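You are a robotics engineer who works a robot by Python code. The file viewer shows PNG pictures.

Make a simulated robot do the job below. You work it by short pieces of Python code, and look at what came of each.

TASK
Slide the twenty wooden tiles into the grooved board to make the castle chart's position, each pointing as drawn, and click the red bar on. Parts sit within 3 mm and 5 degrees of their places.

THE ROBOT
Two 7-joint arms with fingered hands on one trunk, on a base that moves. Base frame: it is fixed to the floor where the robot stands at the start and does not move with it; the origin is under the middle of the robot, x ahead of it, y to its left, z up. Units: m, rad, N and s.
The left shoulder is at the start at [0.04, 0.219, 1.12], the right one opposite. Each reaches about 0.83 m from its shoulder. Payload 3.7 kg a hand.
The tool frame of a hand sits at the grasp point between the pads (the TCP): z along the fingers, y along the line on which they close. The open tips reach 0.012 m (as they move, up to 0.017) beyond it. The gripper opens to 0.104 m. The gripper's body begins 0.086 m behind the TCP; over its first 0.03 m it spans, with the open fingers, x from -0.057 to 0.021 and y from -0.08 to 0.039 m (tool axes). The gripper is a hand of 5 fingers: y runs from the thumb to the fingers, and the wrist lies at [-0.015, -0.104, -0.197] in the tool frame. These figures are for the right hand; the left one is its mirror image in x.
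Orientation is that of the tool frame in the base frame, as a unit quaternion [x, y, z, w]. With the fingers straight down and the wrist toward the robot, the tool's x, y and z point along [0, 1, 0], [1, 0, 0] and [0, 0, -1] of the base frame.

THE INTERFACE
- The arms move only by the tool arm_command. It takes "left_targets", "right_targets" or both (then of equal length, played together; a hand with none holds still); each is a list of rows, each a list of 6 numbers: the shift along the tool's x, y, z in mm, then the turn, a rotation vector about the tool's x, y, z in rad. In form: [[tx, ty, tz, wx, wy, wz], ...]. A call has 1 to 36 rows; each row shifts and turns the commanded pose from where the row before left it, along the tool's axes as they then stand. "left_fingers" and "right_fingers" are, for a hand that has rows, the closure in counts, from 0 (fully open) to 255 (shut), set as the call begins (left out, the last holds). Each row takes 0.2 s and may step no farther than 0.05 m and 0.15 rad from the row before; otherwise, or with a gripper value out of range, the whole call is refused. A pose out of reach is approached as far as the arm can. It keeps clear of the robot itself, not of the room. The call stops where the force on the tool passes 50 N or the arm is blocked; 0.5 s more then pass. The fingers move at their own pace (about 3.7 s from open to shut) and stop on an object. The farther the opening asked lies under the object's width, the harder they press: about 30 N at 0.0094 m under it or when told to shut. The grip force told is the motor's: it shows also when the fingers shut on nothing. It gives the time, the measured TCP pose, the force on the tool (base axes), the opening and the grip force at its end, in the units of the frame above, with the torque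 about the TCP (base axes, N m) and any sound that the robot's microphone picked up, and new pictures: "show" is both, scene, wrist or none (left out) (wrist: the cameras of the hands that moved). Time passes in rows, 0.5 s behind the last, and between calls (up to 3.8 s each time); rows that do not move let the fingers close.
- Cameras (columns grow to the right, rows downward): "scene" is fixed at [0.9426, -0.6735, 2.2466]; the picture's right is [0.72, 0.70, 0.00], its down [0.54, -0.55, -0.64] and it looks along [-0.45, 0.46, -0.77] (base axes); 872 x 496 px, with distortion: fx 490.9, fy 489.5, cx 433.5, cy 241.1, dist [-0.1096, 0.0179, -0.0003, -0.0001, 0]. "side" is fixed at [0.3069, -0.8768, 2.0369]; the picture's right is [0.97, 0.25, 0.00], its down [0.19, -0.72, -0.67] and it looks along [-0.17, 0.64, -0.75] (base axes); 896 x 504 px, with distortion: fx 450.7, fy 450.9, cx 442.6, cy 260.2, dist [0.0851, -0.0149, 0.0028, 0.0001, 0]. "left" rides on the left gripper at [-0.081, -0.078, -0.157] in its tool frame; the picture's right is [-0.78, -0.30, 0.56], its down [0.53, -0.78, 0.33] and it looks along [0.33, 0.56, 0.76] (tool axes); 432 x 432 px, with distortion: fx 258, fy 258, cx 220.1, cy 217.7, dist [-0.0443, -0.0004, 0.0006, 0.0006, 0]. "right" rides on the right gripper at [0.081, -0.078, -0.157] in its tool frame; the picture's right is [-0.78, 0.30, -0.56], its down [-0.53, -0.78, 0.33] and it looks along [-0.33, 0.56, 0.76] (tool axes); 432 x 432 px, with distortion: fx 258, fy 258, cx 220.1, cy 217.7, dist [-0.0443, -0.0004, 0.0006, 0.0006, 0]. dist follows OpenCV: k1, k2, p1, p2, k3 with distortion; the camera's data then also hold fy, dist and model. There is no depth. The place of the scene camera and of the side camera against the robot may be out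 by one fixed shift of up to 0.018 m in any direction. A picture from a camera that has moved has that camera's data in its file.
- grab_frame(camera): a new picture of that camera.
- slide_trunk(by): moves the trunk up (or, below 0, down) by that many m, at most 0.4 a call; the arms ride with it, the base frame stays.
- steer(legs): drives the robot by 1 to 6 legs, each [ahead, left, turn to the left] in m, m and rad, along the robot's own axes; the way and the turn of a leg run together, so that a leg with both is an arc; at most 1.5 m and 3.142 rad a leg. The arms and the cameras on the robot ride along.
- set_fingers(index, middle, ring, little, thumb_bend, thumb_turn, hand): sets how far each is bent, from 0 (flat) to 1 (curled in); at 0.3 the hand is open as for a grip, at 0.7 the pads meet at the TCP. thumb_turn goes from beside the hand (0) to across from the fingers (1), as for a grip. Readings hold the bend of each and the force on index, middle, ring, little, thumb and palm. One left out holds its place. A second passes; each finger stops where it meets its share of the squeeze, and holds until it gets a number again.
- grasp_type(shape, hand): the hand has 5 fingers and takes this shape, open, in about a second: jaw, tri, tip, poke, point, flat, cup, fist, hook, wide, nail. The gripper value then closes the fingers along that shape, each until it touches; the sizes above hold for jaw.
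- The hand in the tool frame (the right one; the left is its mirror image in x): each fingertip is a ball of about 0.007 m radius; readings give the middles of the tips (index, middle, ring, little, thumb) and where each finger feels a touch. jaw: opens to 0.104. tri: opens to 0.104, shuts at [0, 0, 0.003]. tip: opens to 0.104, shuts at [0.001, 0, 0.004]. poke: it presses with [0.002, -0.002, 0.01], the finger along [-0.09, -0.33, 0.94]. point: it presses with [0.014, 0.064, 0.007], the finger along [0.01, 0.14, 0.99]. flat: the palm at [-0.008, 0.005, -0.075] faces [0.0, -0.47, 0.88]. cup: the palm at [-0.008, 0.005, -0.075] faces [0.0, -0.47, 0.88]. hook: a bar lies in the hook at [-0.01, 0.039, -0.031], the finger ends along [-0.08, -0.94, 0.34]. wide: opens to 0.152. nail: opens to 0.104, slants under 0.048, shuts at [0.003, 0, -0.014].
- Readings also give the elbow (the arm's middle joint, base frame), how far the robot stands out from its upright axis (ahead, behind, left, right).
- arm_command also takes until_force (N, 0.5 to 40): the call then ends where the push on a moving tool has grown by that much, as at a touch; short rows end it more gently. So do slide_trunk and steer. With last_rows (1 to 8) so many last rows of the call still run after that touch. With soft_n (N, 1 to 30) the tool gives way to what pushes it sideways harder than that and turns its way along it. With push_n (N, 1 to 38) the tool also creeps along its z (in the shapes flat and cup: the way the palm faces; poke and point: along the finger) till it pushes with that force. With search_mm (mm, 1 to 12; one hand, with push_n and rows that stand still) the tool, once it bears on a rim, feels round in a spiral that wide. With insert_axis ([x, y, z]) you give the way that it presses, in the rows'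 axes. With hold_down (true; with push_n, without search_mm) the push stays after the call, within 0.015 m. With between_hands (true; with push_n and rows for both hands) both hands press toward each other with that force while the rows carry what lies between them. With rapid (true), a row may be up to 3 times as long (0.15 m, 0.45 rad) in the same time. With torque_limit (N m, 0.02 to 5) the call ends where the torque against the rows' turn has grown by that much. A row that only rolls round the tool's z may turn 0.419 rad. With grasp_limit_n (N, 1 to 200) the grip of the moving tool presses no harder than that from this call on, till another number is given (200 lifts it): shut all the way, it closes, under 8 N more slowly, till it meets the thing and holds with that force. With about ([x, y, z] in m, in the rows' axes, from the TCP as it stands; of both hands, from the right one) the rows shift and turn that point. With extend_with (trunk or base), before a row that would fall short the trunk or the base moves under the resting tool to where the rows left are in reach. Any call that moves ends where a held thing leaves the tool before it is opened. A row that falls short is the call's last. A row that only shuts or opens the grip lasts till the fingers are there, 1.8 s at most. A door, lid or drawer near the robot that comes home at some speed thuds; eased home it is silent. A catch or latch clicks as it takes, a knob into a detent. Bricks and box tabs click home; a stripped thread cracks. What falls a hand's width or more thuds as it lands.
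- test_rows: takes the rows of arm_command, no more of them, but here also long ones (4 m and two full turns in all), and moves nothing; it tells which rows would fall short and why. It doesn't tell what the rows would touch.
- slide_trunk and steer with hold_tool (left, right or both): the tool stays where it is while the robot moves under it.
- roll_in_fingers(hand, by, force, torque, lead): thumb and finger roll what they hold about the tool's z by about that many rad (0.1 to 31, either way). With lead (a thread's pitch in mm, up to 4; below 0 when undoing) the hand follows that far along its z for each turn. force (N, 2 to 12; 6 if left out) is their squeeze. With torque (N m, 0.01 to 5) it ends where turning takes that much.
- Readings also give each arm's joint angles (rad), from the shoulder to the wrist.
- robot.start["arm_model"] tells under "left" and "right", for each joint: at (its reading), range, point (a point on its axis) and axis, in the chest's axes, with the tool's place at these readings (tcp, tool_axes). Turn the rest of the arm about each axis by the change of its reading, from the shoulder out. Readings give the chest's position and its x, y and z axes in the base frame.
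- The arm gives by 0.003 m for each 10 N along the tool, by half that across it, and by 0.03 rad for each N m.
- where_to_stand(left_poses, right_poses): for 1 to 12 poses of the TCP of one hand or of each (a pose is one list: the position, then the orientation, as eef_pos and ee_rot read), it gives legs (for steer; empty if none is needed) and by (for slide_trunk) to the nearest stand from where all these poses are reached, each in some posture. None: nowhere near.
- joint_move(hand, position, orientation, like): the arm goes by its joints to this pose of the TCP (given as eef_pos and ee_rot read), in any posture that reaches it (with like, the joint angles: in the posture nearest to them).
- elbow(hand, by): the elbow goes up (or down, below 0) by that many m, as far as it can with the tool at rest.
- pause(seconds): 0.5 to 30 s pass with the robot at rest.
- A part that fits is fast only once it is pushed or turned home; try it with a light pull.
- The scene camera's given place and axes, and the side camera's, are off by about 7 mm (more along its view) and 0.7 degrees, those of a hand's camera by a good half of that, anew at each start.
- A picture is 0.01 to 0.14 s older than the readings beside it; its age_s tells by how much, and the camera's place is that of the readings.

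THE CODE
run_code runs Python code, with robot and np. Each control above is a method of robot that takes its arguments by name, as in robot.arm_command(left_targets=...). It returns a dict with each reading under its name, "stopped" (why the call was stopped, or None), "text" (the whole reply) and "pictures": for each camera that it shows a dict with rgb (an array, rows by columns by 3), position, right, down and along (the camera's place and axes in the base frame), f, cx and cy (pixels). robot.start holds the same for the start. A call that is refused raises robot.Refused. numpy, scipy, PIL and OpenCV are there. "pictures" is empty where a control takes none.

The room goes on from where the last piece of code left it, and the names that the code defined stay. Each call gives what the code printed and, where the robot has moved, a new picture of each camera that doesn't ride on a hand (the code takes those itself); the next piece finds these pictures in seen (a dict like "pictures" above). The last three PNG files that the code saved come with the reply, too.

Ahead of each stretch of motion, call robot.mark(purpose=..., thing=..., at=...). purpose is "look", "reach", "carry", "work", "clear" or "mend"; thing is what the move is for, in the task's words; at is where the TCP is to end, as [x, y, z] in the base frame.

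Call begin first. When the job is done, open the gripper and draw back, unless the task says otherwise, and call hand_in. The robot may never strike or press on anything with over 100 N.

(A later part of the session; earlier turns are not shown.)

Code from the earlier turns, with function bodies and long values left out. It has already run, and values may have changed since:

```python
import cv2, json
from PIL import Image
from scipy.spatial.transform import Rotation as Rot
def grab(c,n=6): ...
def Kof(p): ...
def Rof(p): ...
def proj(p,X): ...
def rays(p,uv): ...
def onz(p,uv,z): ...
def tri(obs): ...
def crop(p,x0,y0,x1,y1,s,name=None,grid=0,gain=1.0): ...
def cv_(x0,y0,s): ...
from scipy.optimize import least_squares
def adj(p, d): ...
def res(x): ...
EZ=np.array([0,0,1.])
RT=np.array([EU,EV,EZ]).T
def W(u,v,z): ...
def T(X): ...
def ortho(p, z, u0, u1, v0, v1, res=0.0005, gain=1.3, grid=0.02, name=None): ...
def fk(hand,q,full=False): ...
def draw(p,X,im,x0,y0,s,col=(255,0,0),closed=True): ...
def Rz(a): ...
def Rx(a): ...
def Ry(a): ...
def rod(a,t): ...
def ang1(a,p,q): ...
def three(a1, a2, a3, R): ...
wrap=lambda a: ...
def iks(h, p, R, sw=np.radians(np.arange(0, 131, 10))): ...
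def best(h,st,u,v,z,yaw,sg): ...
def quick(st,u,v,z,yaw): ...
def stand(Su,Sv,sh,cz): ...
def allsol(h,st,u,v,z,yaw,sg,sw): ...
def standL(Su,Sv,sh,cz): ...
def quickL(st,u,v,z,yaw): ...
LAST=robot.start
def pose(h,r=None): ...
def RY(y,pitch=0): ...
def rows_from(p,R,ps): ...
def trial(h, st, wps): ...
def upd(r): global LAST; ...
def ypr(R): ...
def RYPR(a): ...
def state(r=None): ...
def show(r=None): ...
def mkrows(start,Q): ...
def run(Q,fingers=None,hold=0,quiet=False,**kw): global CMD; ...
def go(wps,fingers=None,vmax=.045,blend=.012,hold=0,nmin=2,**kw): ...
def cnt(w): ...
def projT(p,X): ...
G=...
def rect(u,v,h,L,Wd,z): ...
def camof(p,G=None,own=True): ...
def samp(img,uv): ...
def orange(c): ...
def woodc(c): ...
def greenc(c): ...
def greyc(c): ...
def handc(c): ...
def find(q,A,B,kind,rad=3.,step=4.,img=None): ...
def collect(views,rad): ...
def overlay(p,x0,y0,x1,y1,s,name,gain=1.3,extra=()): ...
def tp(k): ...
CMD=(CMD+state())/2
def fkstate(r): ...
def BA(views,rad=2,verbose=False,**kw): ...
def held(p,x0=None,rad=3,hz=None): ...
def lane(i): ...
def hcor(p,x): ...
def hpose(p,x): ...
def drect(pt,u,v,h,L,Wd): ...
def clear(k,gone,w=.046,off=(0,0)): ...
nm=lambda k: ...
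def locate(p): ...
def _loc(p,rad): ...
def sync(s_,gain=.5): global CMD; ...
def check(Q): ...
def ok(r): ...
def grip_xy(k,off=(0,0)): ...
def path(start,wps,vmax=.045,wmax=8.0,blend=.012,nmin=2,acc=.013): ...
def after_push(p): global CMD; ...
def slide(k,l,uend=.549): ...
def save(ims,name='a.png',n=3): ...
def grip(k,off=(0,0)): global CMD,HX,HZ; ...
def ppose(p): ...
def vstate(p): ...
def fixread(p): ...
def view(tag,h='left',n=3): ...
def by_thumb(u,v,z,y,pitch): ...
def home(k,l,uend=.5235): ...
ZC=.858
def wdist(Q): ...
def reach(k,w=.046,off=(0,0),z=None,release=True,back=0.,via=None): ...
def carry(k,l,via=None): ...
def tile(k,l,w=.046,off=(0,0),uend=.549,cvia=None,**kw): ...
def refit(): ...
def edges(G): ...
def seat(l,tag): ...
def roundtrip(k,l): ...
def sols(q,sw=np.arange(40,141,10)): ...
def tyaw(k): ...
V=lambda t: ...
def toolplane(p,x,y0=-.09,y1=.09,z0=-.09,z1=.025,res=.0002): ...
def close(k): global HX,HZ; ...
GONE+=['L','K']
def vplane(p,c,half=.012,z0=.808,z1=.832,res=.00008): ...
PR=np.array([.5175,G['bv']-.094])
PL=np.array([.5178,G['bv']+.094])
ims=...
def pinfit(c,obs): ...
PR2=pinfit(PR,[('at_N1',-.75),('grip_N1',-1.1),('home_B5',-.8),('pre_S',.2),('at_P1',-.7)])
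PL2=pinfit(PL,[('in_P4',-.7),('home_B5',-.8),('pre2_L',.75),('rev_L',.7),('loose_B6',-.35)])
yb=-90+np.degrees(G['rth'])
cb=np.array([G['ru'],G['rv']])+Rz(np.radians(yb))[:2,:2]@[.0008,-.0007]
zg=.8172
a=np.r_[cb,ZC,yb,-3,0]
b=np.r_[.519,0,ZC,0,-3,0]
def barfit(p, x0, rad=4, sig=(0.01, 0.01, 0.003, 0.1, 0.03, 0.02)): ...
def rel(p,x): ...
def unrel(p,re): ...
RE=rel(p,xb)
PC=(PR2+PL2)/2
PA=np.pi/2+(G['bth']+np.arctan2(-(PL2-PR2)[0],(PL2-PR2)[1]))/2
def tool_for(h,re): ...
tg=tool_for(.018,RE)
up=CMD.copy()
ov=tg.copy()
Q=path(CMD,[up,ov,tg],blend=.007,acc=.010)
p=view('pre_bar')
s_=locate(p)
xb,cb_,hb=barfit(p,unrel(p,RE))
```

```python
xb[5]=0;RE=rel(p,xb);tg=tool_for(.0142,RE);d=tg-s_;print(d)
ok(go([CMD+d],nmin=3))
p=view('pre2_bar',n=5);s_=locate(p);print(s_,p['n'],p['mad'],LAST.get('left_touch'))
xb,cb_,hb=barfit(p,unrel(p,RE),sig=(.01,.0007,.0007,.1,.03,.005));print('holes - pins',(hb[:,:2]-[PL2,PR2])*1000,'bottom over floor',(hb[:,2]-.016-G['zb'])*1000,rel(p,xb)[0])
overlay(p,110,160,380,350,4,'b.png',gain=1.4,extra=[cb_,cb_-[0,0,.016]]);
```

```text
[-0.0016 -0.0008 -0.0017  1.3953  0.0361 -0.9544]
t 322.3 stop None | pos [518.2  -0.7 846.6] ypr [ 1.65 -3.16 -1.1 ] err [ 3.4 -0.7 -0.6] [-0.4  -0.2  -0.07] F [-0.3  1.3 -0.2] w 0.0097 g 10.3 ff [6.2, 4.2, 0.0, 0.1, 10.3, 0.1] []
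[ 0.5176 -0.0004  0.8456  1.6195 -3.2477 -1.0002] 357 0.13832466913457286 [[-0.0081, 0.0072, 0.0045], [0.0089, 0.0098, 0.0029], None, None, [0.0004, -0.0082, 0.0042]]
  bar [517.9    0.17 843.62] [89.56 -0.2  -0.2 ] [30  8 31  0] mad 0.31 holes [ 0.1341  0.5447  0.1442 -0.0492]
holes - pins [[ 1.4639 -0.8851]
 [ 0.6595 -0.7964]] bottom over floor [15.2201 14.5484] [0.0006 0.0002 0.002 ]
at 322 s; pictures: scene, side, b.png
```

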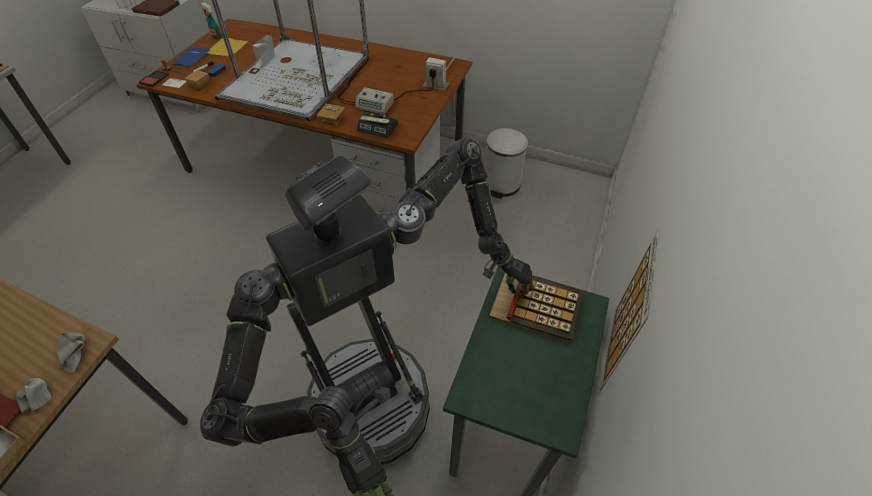

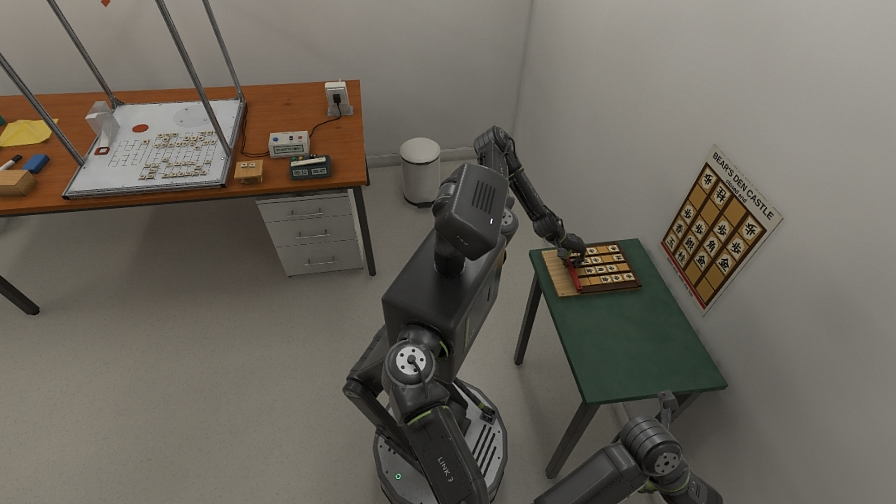

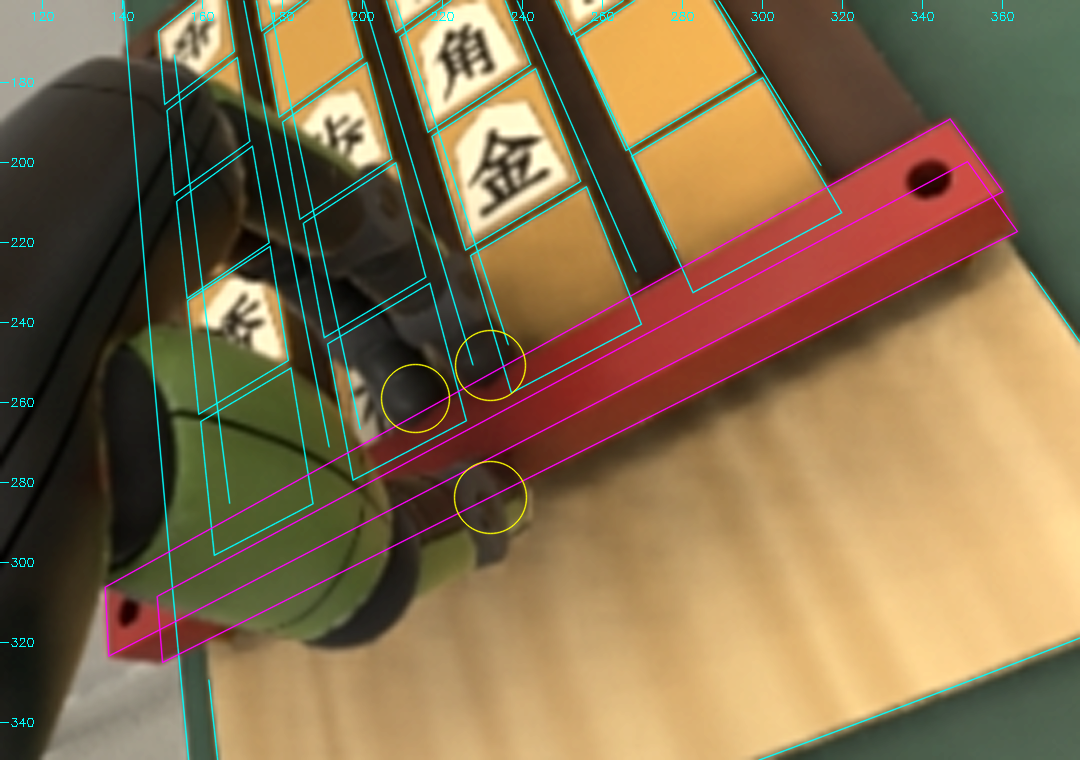

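```python
d=np.array([-.0012,.0006,0,.28,0,-.1])
Q=[CMD+d+[0,0,dz,0,0,0] for dz in (-.0005,-.0015,-.003,-.0045,-.006,-.0072)]
r=run(Q,until_force=4);print(r.get('left_touch'),r['left_wrist_torque'])
p=view('on_bar',n=5);s_=locate(p);print(s_,p['n'],p['mad'])
RE2=rel(V('pre2_bar'),xb)
xb,cb_,hb=barfit(p,unrel(p,RE2),sig=(.01,.0007,.0007,.1,.03,.005));print('holes - pins',(hb[:,:2]-[PL2,PR2])*1000,'bottom over floor',(hb[:,2]-.016-G['zb'])*1000,rel(p,xb)[0])
overlay(p,110,160,380,350,4,'b.png',gain=1.4,extra=[cb_,cb_-[0,0,.016]]);
```

```text
t 324.0 stop None | pos [515.    0.7 840.4] ypr [ 2.06 -3.25 -1.05] err [1.4 0.1 0.4] [-0.27 -0.29  0.08] F [-0.1  0.5  1.7] w 0.01 g 9.9 ff [7.4, 4.4, 0.0, 0.1, 10.3, 0.0] []
[[-0.0084, 0.0088, 0.0052], [0.0087, 0.0077, 0.0025], None, None, [0.0, -0.0075, 0.0038]] [0.01, -0.02, -0.02]
[ 0.5157  0.      0.8388  2.1561 -3.2507 -1.014 ] 375 0.16273114690926085
  bar [515.87   0.52 837.04] [90.61 -1.94 -0.17] [33  7 30  0] mad 0.24 holes [0.1376 0.234  0.1058 0.0046]
holes - pins [[-2.2777 -0.5927]
 [ 0.3367 -0.3925]] bottom over floor [11.4861  5.1228] [0.0005 0.0001 0.0018]
at 324 s; pictures: scene, side, b.png
```

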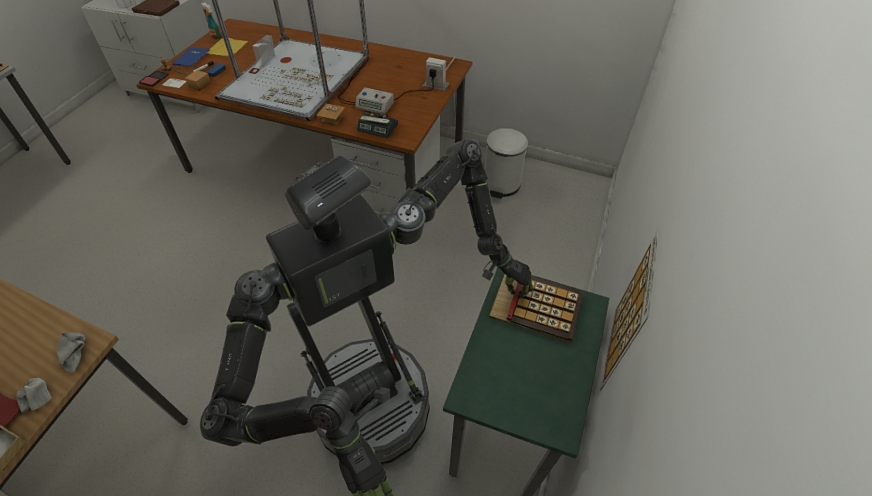

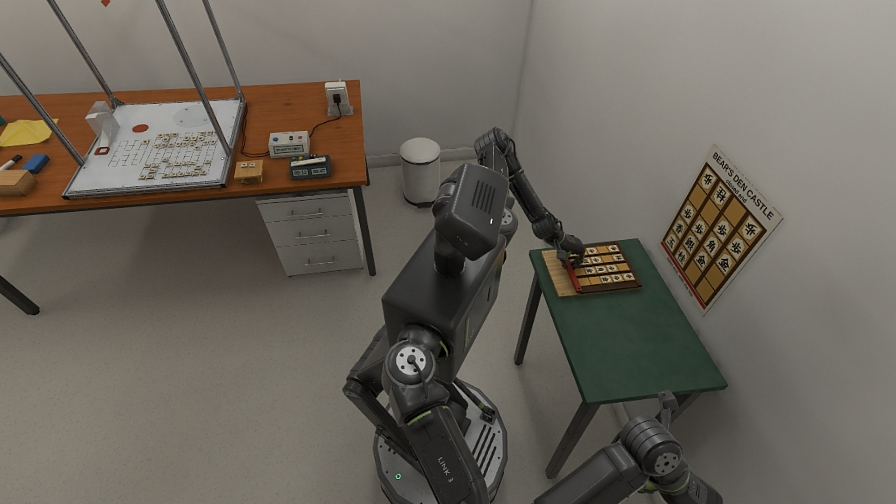

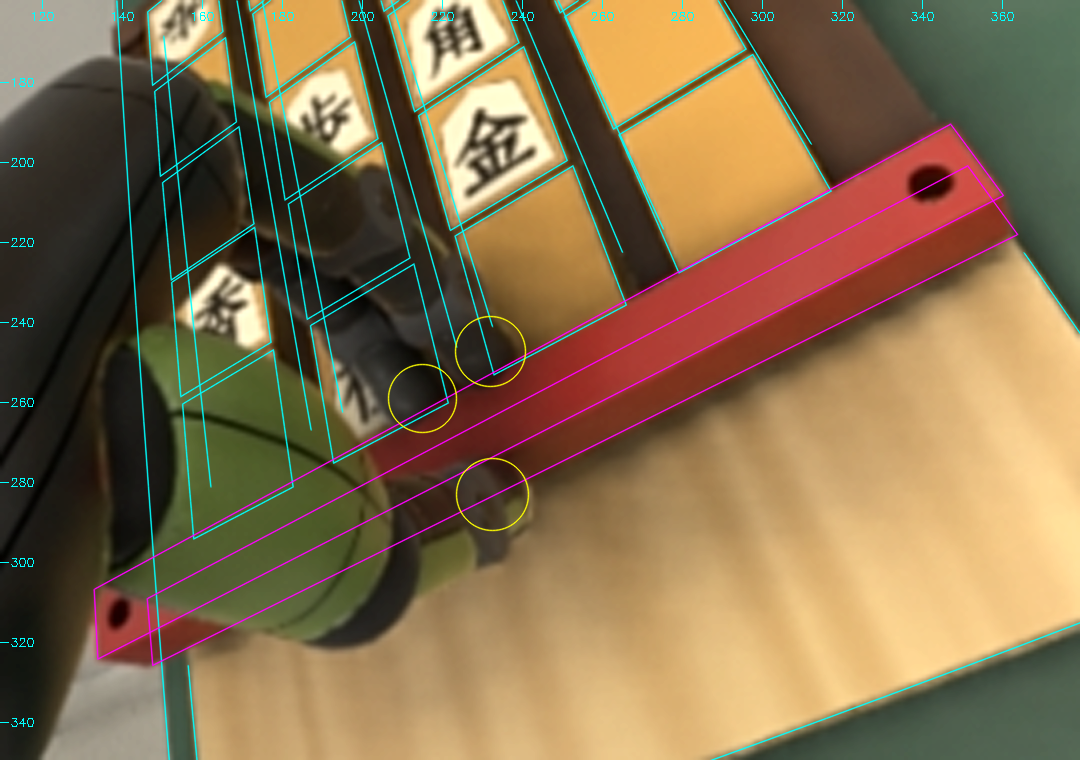

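```python
RE3=rel(p,xb)
d=np.array([.0012,.0003,0,-.9,0,-1.5])
r=run([CMD+d*f for f in (.2,.5,.8,1)],until_force=5);print(r.get('left_touch'),r['left_wrist_torque'])
p=view('on2_bar',n=5);s_=locate(p);print(s_,p['n'],p['mad'])
xb,cb_,hb=barfit(p,unrel(p,RE3),sig=(.01,.0007,.0007,.1,.03,.005));print('holes - pins',(hb[:,:2]-[PL2,PR2])*1000,'bottom over floor',(hb[:,2]-.016-G['zb'])*1000,rel(p,xb)[0])
overlay(p,110,160,380,350,4,'b.png',gain=1.4,extra=[cb_,cb_-[0,0,.016]]);
```

```text
t 325.1 stop None | pos [516.7   0.9 838.9] ypr [ 1.18 -2.89 -2.77] err [ 2.   0.  -1.1] [-0.25  0.08 -0.13] F [-0.8 -0.9  0.3] w 0.01 g 9.6 ff [6.9, 4.7, 0.1, 0.0, 10.7, 0.0] []
[[-0.0088, 0.009, 0.0057], [0.0087, 0.0072, 0.0038], None, None, [0.0003, -0.0083, 0.004]] [-0.02, 0.01, -0.06]
[ 0.5166  0.0005  0.8387  1.337  -3.1229 -2.4414] 362 0.14051317148412684
  bar [516.33   0.69 837.2 ] [90.67 -2.25 -0.05] [32  7 29  0] mad 0.21 holes [ 0.0756  0.057   0.0442 -0.0574]
holes - pins [[-1.9163 -0.4412]
 [ 0.9009 -0.2017]] bottom over floor [12.1473  4.7724] [ 0.0003 -0.0003  0.0015]
at 325 s; pictures: scene, side, b.png
```

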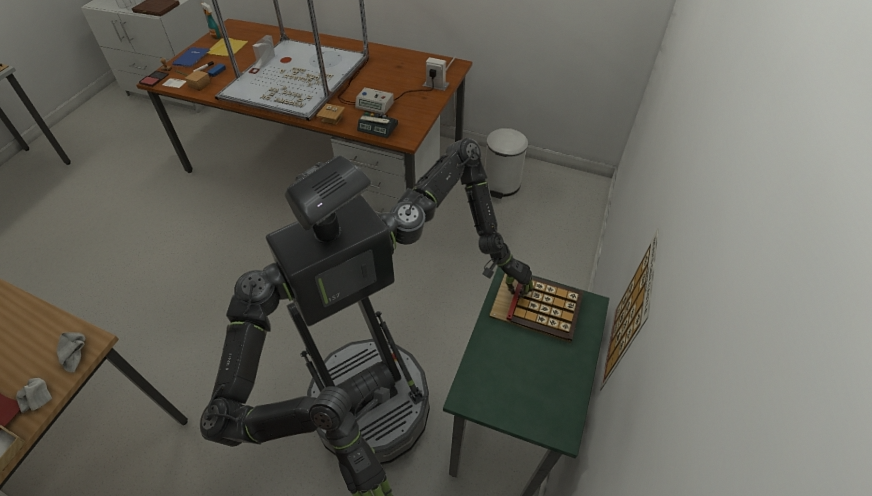

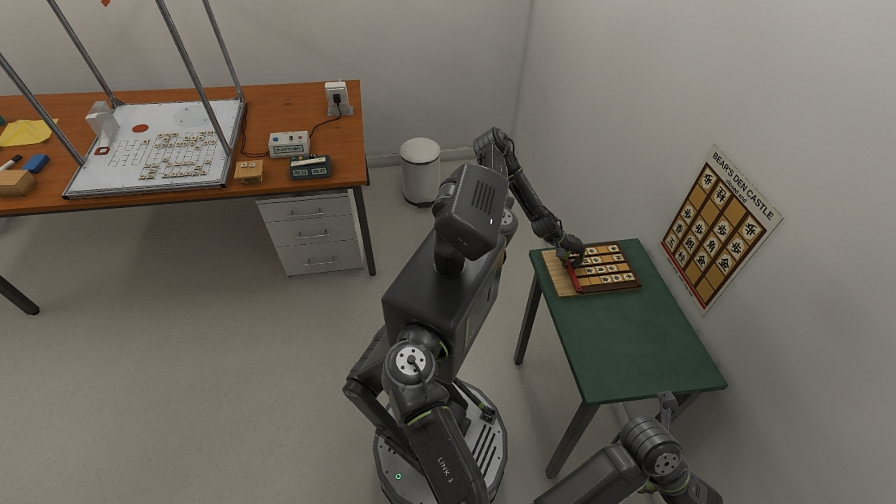

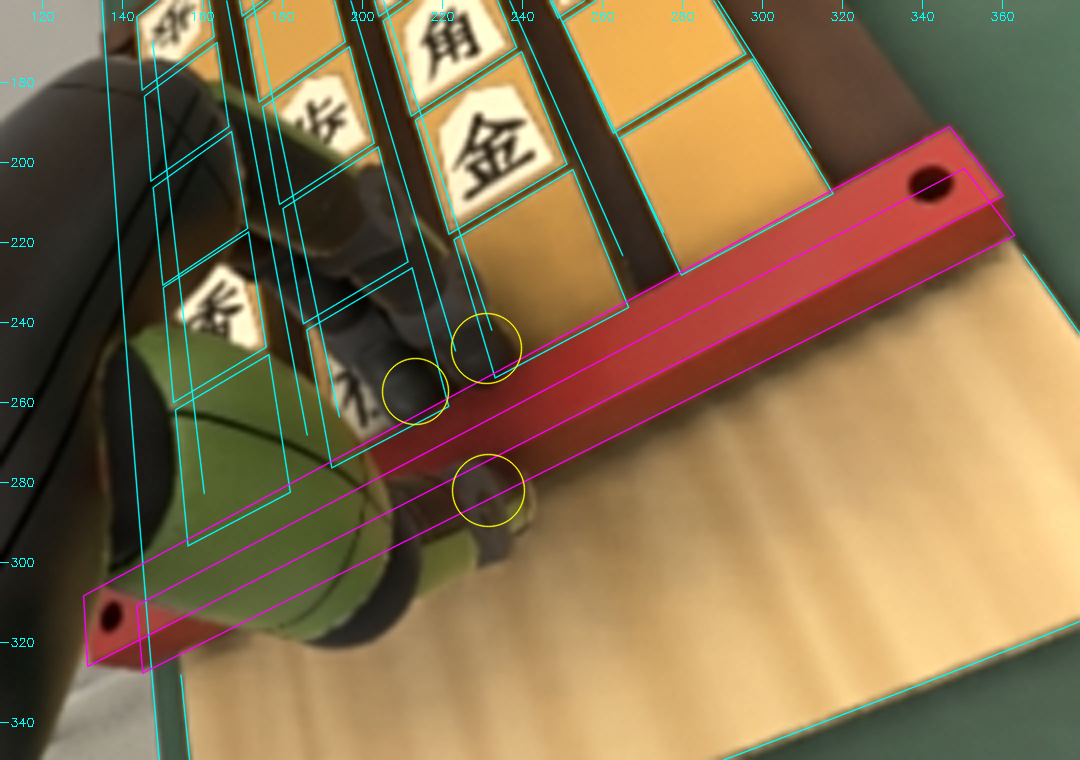

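```python
def barlook(tag,name='b.png'):
    global xb,RE3,s_
    p=view(tag,n=5);s_=locate(p);print(s_,p['n'],p['mad'])
    xb,cb_,hb=barfit(p,xb,sig=(.01,.002,.002,.1,.03,.005));print('holes - pins',(hb[:,:2]-[PL2,PR2])*1000,'bottom over floor',(hb[:,2]-.016-G['zb'])*1000,rel(p,xb)[0])
    overlay(p,110,160,380,350,4,name,gain=1.4,extra=[cb_,cb_-[0,0,.016]]);return p
d=np.array([.0015,.0002,0,0,0,0])
r=run([CMD+d*f for f in (.3,.7,1)],until_force=6);print(r.get('left_touch'),r['left_wrist_torque'])
p=barlook('on3_bar')
```

```text
t 325.8 stop None | pos [517.2   0.8 838.3] ypr [ 1.28 -3.08 -2.65] err [ 1.  -0.3 -1.7] [-0.15 -0.11 -0.01] F [-0.4  0.2  0.8] w 0.0084 g 10.1 ff [6.6, 4.6, 0.0, 0.1, 9.9, 0.0] []
[[-0.0081, 0.0078, 0.0043], [0.0095, 0.0078, 0.0042], None, None, [0.0001, -0.008, 0.0039]] [0.0, -0.02, -0.02]
[ 0.5174  0.0009  0.8386  1.3397 -3.0744 -2.5825] 362 0.13848054748224148
  bar [516.3    1.48 837.83] [89.87  1.3  -0.08] [30  8 31  0] mad 0.22 holes [ 0.0148  0.0283 -0.0266 -0.0543]
holes - pins [[-0.6395  0.4031]
 [-0.4281  0.5337]] bottom over floor [ 6.9636 11.2168] [ 0.0006 -0.0011  0.0007]
at 326 s; pictures: scene, side, b.png
```

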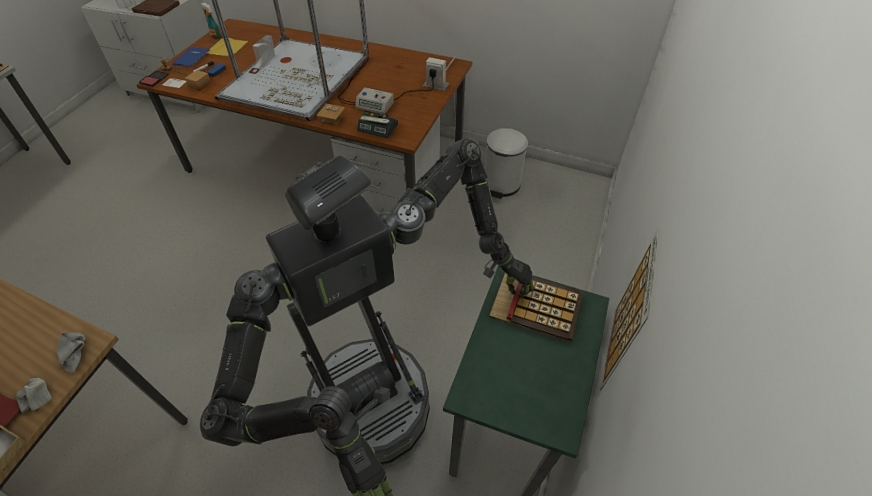

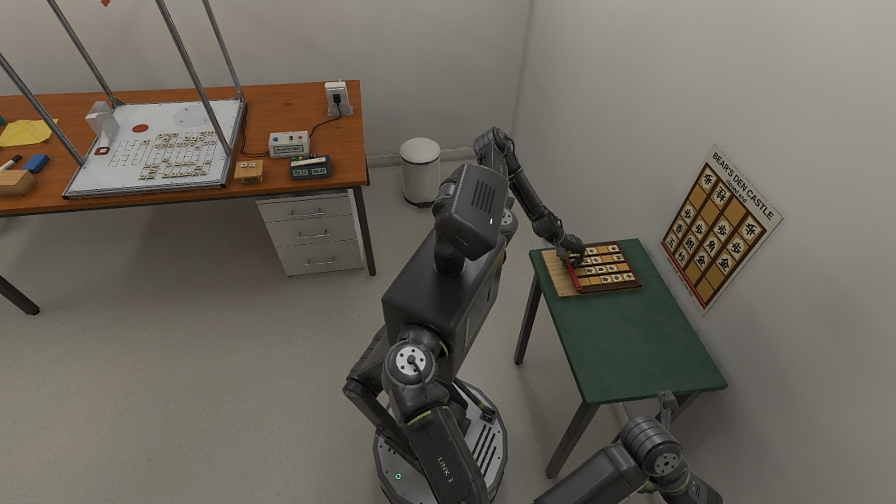

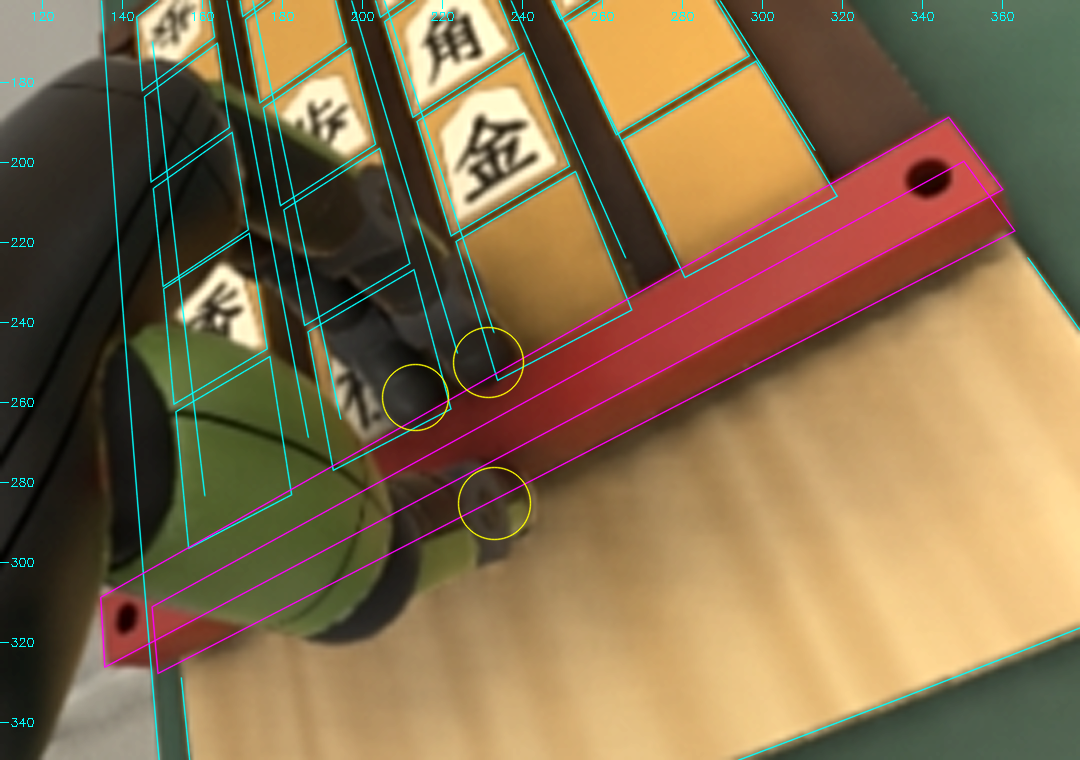

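```python
r=run([CMD+np.array([0,0,-.0004,0,0,1.3])*f for f in (.5,1)]);ok(r)
r=run([],fingers=cnt(.026),hold=2);print(r['text'])
xb[2]-=.004;xb[4]=0
p=barlook('free_bar')
```

```text
t 326.4 stop None | pos [517.4   1.1 838.4] ypr [ 1.25 -3.12 -1.67] err [ 1.2 -0.1 -1.2] [-0.18 -0.16 -0.33] F [-0.7 -0.   1.5] w 0.0084 g 9.7 ff [7.1, 4.3, 0.0, 0.1, 9.9, 0.0] []
t 327.9 stop None | pos [517.5   1.1 838.4] ypr [ 1.25 -3.12 -1.67] err [ 1.2  0.  -1.2] [-0.18 -0.16 -0.33] F [0.8 0.5 0.3] w 0.0246 g 0.1 ff [0.0, 1.0, 0.0, 0.0, 0.0, 0.0] []
time_s: 327.9
left_eef_pos: [0.476, 0.203, 0.8384]
left_ee_rot: [0.543, 0.839, 0.015, 0.027]
left_contact_force: [0.5, 0.8, 0.3]
left_mean force: [-0.22, 0.2, 1.17]
left_wrist_torque: [0.03, -0.02, 0.01]
left_width: 0.0246
left_grasp_force: 0.1
left_shape: tri
left_bend: [0.6, 0.6, 0.96, 0.97, 0.61, 1.0]
left_finger forces: [0.0, 1.0, 0.0, 0.0, 0.0, 0.0]
left_fingertips: [[-0.009, 0.0207, 0.004], [0.0093, 0.02, 0.004], [0.0249, -0.0063, -0.0571], [0.0362, -0.0082, -0.0633], [0.0004, -0.0212, 0.0027]]
left_touch: [-, [0.0129, 0.0181, 0.0117], -, -, -]
left_joint angles: [1.316, 2.044, -2.178, 2.145, 0.077, -0.581, 1.735]
left_elbow: [0.1659, 0.248, 1.234]
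right_eef_pos: [0.6469, -0.565, 1.1209]
right_ee_rot: [0.78, 0.625, 0.0, 0.0]
right_contact_force: [-0.7, 0.4, 0.1]
right_mean force: [0.06, 0.26, 0.07]
right_wrist_torque: [0.02, -0.01, -0.01]
right_width: 0.1038
right_grasp_force: 0.1
right_shape: jaw
right_bend: [0.3, 0.3, 0.3, 0.3, 0.3, 0.97]
right_finger forces: [0.0, 0.0, 0.0, 0.0, 0.1, 0.1]
right_fingertips: [[0.0065, 0.0579, 0.003], [-0.0113, 0.0591, 0.0051], [-0.0277, 0.0592, -0.0002], [-0.0434, 0.0569, -0.0197], [-0.0004, -0.0589, 0.0016]]
right_joint angles: [1.388, 0.667, -0.965, 1.731, -2.182, 1.674, -2.307]
right_elbow: [0.3446, -0.7235, 1.1795]
left joints allow a turn about the tool's z of: [5.585, -1.745]
trunk travel left (down, up): [-0.451, 0.02]
robot x, y, heading: [0.1454, -0.2705, -0.219]
stands out: [0.634, 0.306, 0.595, 0.479]
chest position: [0.1442, -0.2676, 1.2137]
chest axes: [[0.9762, -0.2167, -0.0009], [0.2167, 0.9762, -0.001], [0.0011, 0.0008, 1.0]]
[ 0.5181  0.0012  0.8388  1.2242 -3.1369 -1.5224] 378 0.13898179767348953
  bar [516.04   1.84 833.62] [88.37  2.48 -0.19] [32  8 28  0] mad 0.53 holes [-0.0752 -0.0465 -0.2509  0.0657]
holes - pins [[ 1.5577  0.6581]
 [-3.16    0.9922]] bottom over floor [0.8166 8.9486] [ 0.0008 -0.0023  0.005 ]
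at 328 s; pictures: scene, side, b.png
```

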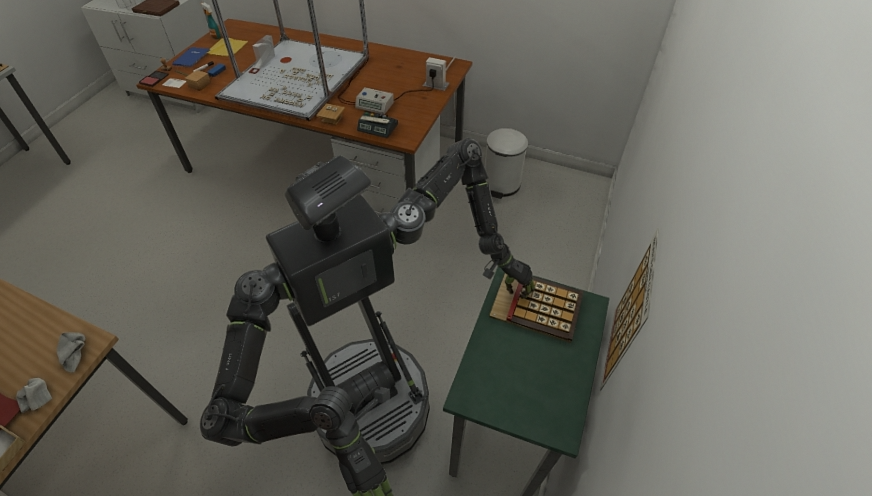

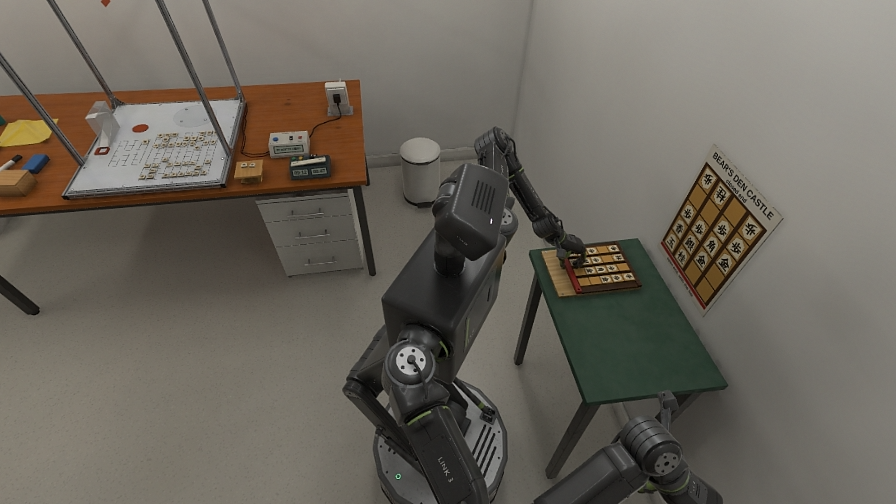

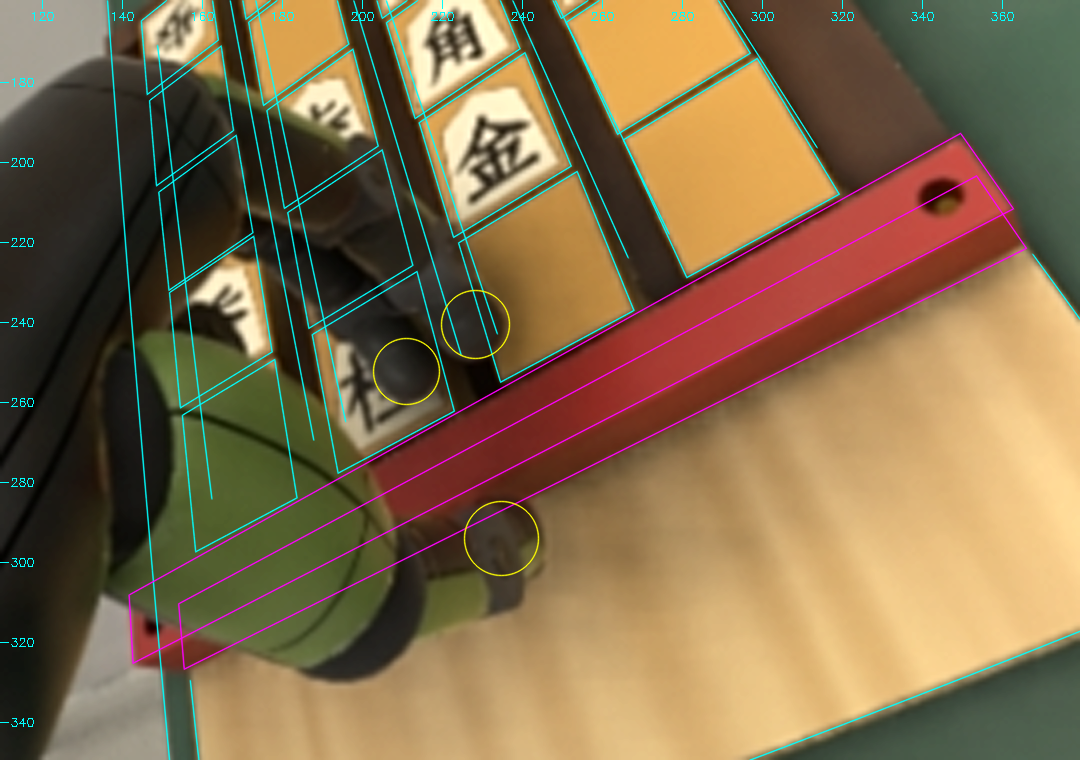

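```python
q=camof(p);o=cv_(110,160,4)
for nm_,uv,P_ in [('R hole',o(941,197),PR2),('L rear top corner',o(133,663),PL2+[-.008,.008]),('R rear top corner',o(1012,208),PR2+[-.008,-.008]),('R front top corner',o(960,137),PR2+[.008,-.008])]:
    zs=np.arange(.82,.845,.0001);e=[T(onz(q,uv,z))[0,:2]-P_ for z in zs];i=np.argmin(np.linalg.norm(e,axis=1));print(nm_,round((zs[i]-.016-G['zb'])*1000,1),e[i]*1000)
ims=[overlay(p,110,160,380,350,4,None,gain=1.4,extra=[rect(*PC,PA,.204,.016,G['zb']+h+.016),rect(*PC,PA,.204,.016,G['zb']+h)]) for h in (0,.003)]
Image.fromarray(np.vstack(ims)).save('a.png')
```

```text
R hole 1.7 [0.0419 0.2268]
L rear top corner 1.6 [ 1.1556 -0.4553]
R rear top corner 1.9 [0.125  0.3632]
R front top corner 1.9 [0.0718 0.2107]
at 328 s; pictures: a.png
```

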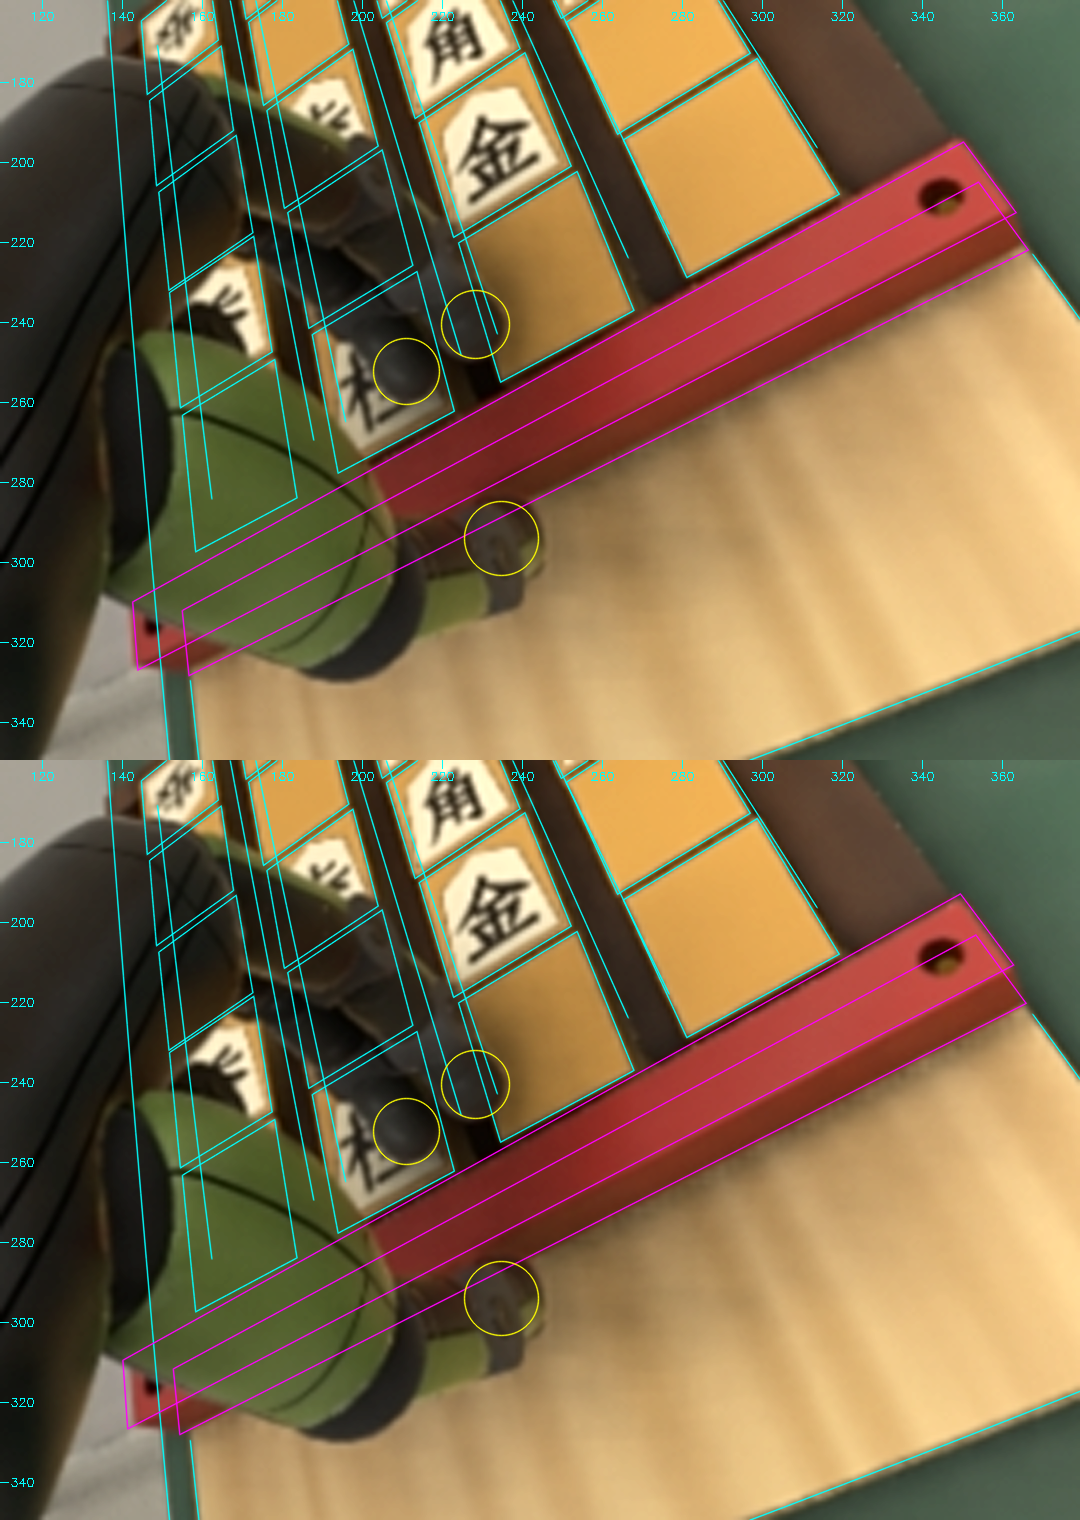

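```python
sync(s_,.8)
TIP=np.array([-.002+.0007,-.002,.010])
def by_tip(u,v,z,a=(0,-17,-4)): return np.r_[np.array([u,v,z])-RYPR(a)@TIP,a]
ZT=G['zb']+.016
up=CMD+[0,0,.018,0,0,0];tg=by_tip(PR2[0],PR2[1]+.014,ZT+.02)
Q=path(CMD,[up,tg],blend=.006);check(list(Q)+[by_tip(PR2[0],PR2[1]+.014,ZT-.012),tg,by_tip(PL2[0],PL2[1]-.014,ZT+.02),by_tip(PL2[0],PL2[1]-.014,ZT-.012)]);print(wdist(Q).min())
robot.mark(purpose='work',thing='red bar',at=(RT@by_tip(PR2[0],PR2[1]+.014,ZT)[:3]).tolist())
ok(run(Q))
r=upd(robot.grasp_type(shape='poke',hand='left'));show();print(r['left_fingertips'])
p=view('poke');s_=locate(p);print(s_,p['n'],p['mad']);print(s_[:3]+np.array(r['left_fingertips'])@RYPR(s_[3:]).T)
overlay(p,110,160,380,400,4,'a.png',gain=1.5,extra=[rect(*PC,PA,.204,.016,ZT+.0017)]);
```

```text
0.2807959008231884
t 329.8 stop None | pos [515.3 -77.9 858.3] ypr [  0.14 -17.06  -3.93] err [-0.3 -0.8 -0.5] [ 0.14 -0.06  0.07] F [ 0.4 -0.3 -0.4] w 0.0246 g 0.0 ff [0.0, 0.0, 0.0, 0.0, 0.0, 0.0] []
t 331.4 stop None | pos [515.  -77.9 858.4] ypr [ -0.02 -17.07  -3.91] err [-0.5 -0.8 -0.4] [-0.02 -0.07  0.09] F [-0.9 -0.1 -0.5] w 0.0001 g 0.0 ff [0.0, 0.1, 0.0, 0.0, 0.0, 0.0] []
[[-0.0025, 0.0069, 0.005], [0.008, -0.0047, -0.0421], [0.0251, -0.0071, -0.0533], [0.0384, -0.0097, -0.0564], [-0.0102, 0.0006, -0.0395]]
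[  0.5154  -0.0777   0.8586   0.0228 -17.0354  -3.8914] 150 0.08673974887444608
[[ 0.5234 -0.0805  0.856 ]
 [ 0.4987 -0.0668  0.8969]
 [ 0.4935 -0.049   0.9058]
 [ 0.4904 -0.0355  0.9071]
 [ 0.5042 -0.0852  0.8971]]
at 331 s; pictures: scene, side, a.png
```

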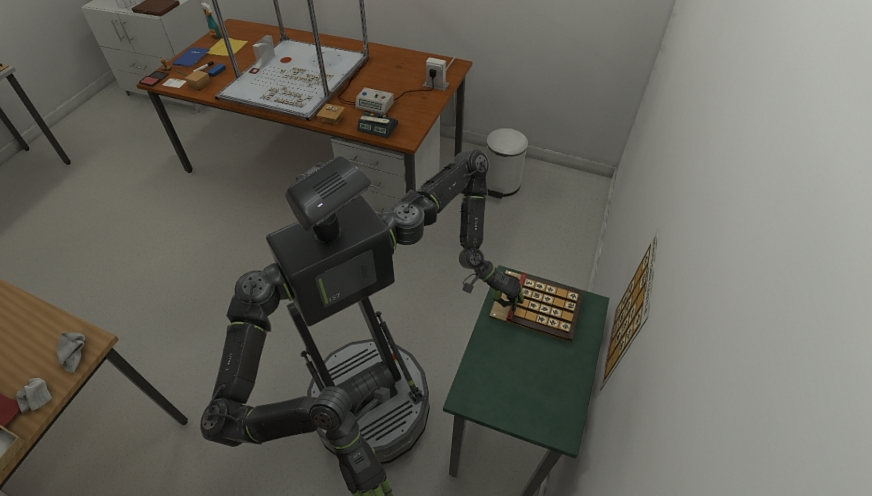

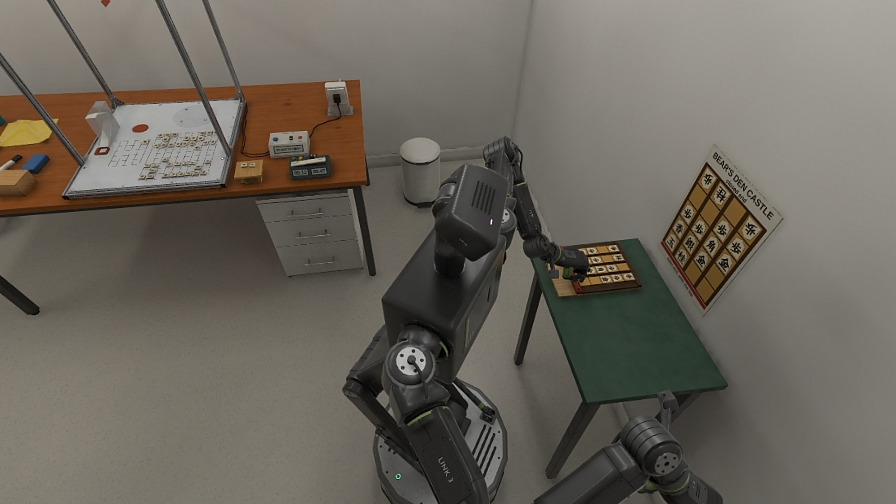

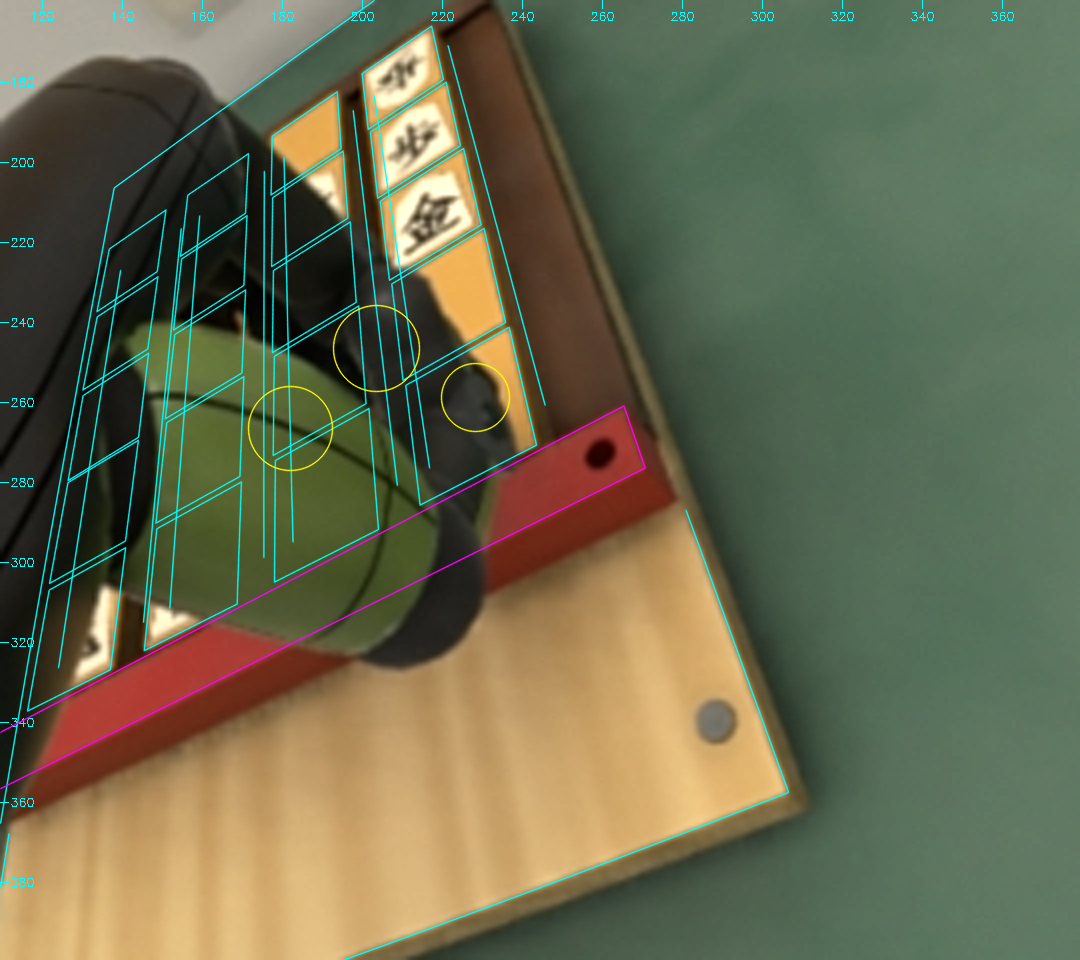

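```python
r=go([CMD+[-.0045,0,-.010,0,0,0],CMD+[-.0045,0,-.0195,0,0,0]],vmax=.005,blend=.002,until_force=3)
print(r.get('left_touch'),r['left_fingertips'])
p=view('touchR');s_=locate(p);print(s_,p['n'],p['mad'])
if r.get('left_touch') and r['left_touch'][0]: print(s_[:3]+RYPR(s_[3:])@np.array(r['left_touch'][0]))
overlay(p,150,200,320,350,5,'a.png',gain=1.7,extra=[rect(*PC,PA,.204,.016,ZT+.0017)]);
```

```text
t 332.8 stop None | pos [510.6 -77.2 838.1] ypr [ -0.02 -17.07  -3.91] err [-0.5 -0.1 -1.2] [-0.02 -0.07  0.09] F [-0.4 -0.   0.6] w 0.0001 g 0.0 ff [0.5, 0.1, 0.1, 0.0, 0.0, 0.1] []
[[-0.002, -0.0029, 0.0084], None, None, None, None] [[-0.0026, -0.0007, 0.0029], [0.0093, -0.004, -0.0471], [0.0252, -0.0065, -0.0548], [0.0375, -0.0096, -0.0609], [-0.0051, -0.0032, -0.0417]]
[  0.5109  -0.078    0.8381   0.0391 -16.9662  -3.9447] 153 0.09705087772641967
[ 0.5105 -0.0805  0.8293]
at 333 s; pictures: scene, side, a.png
```

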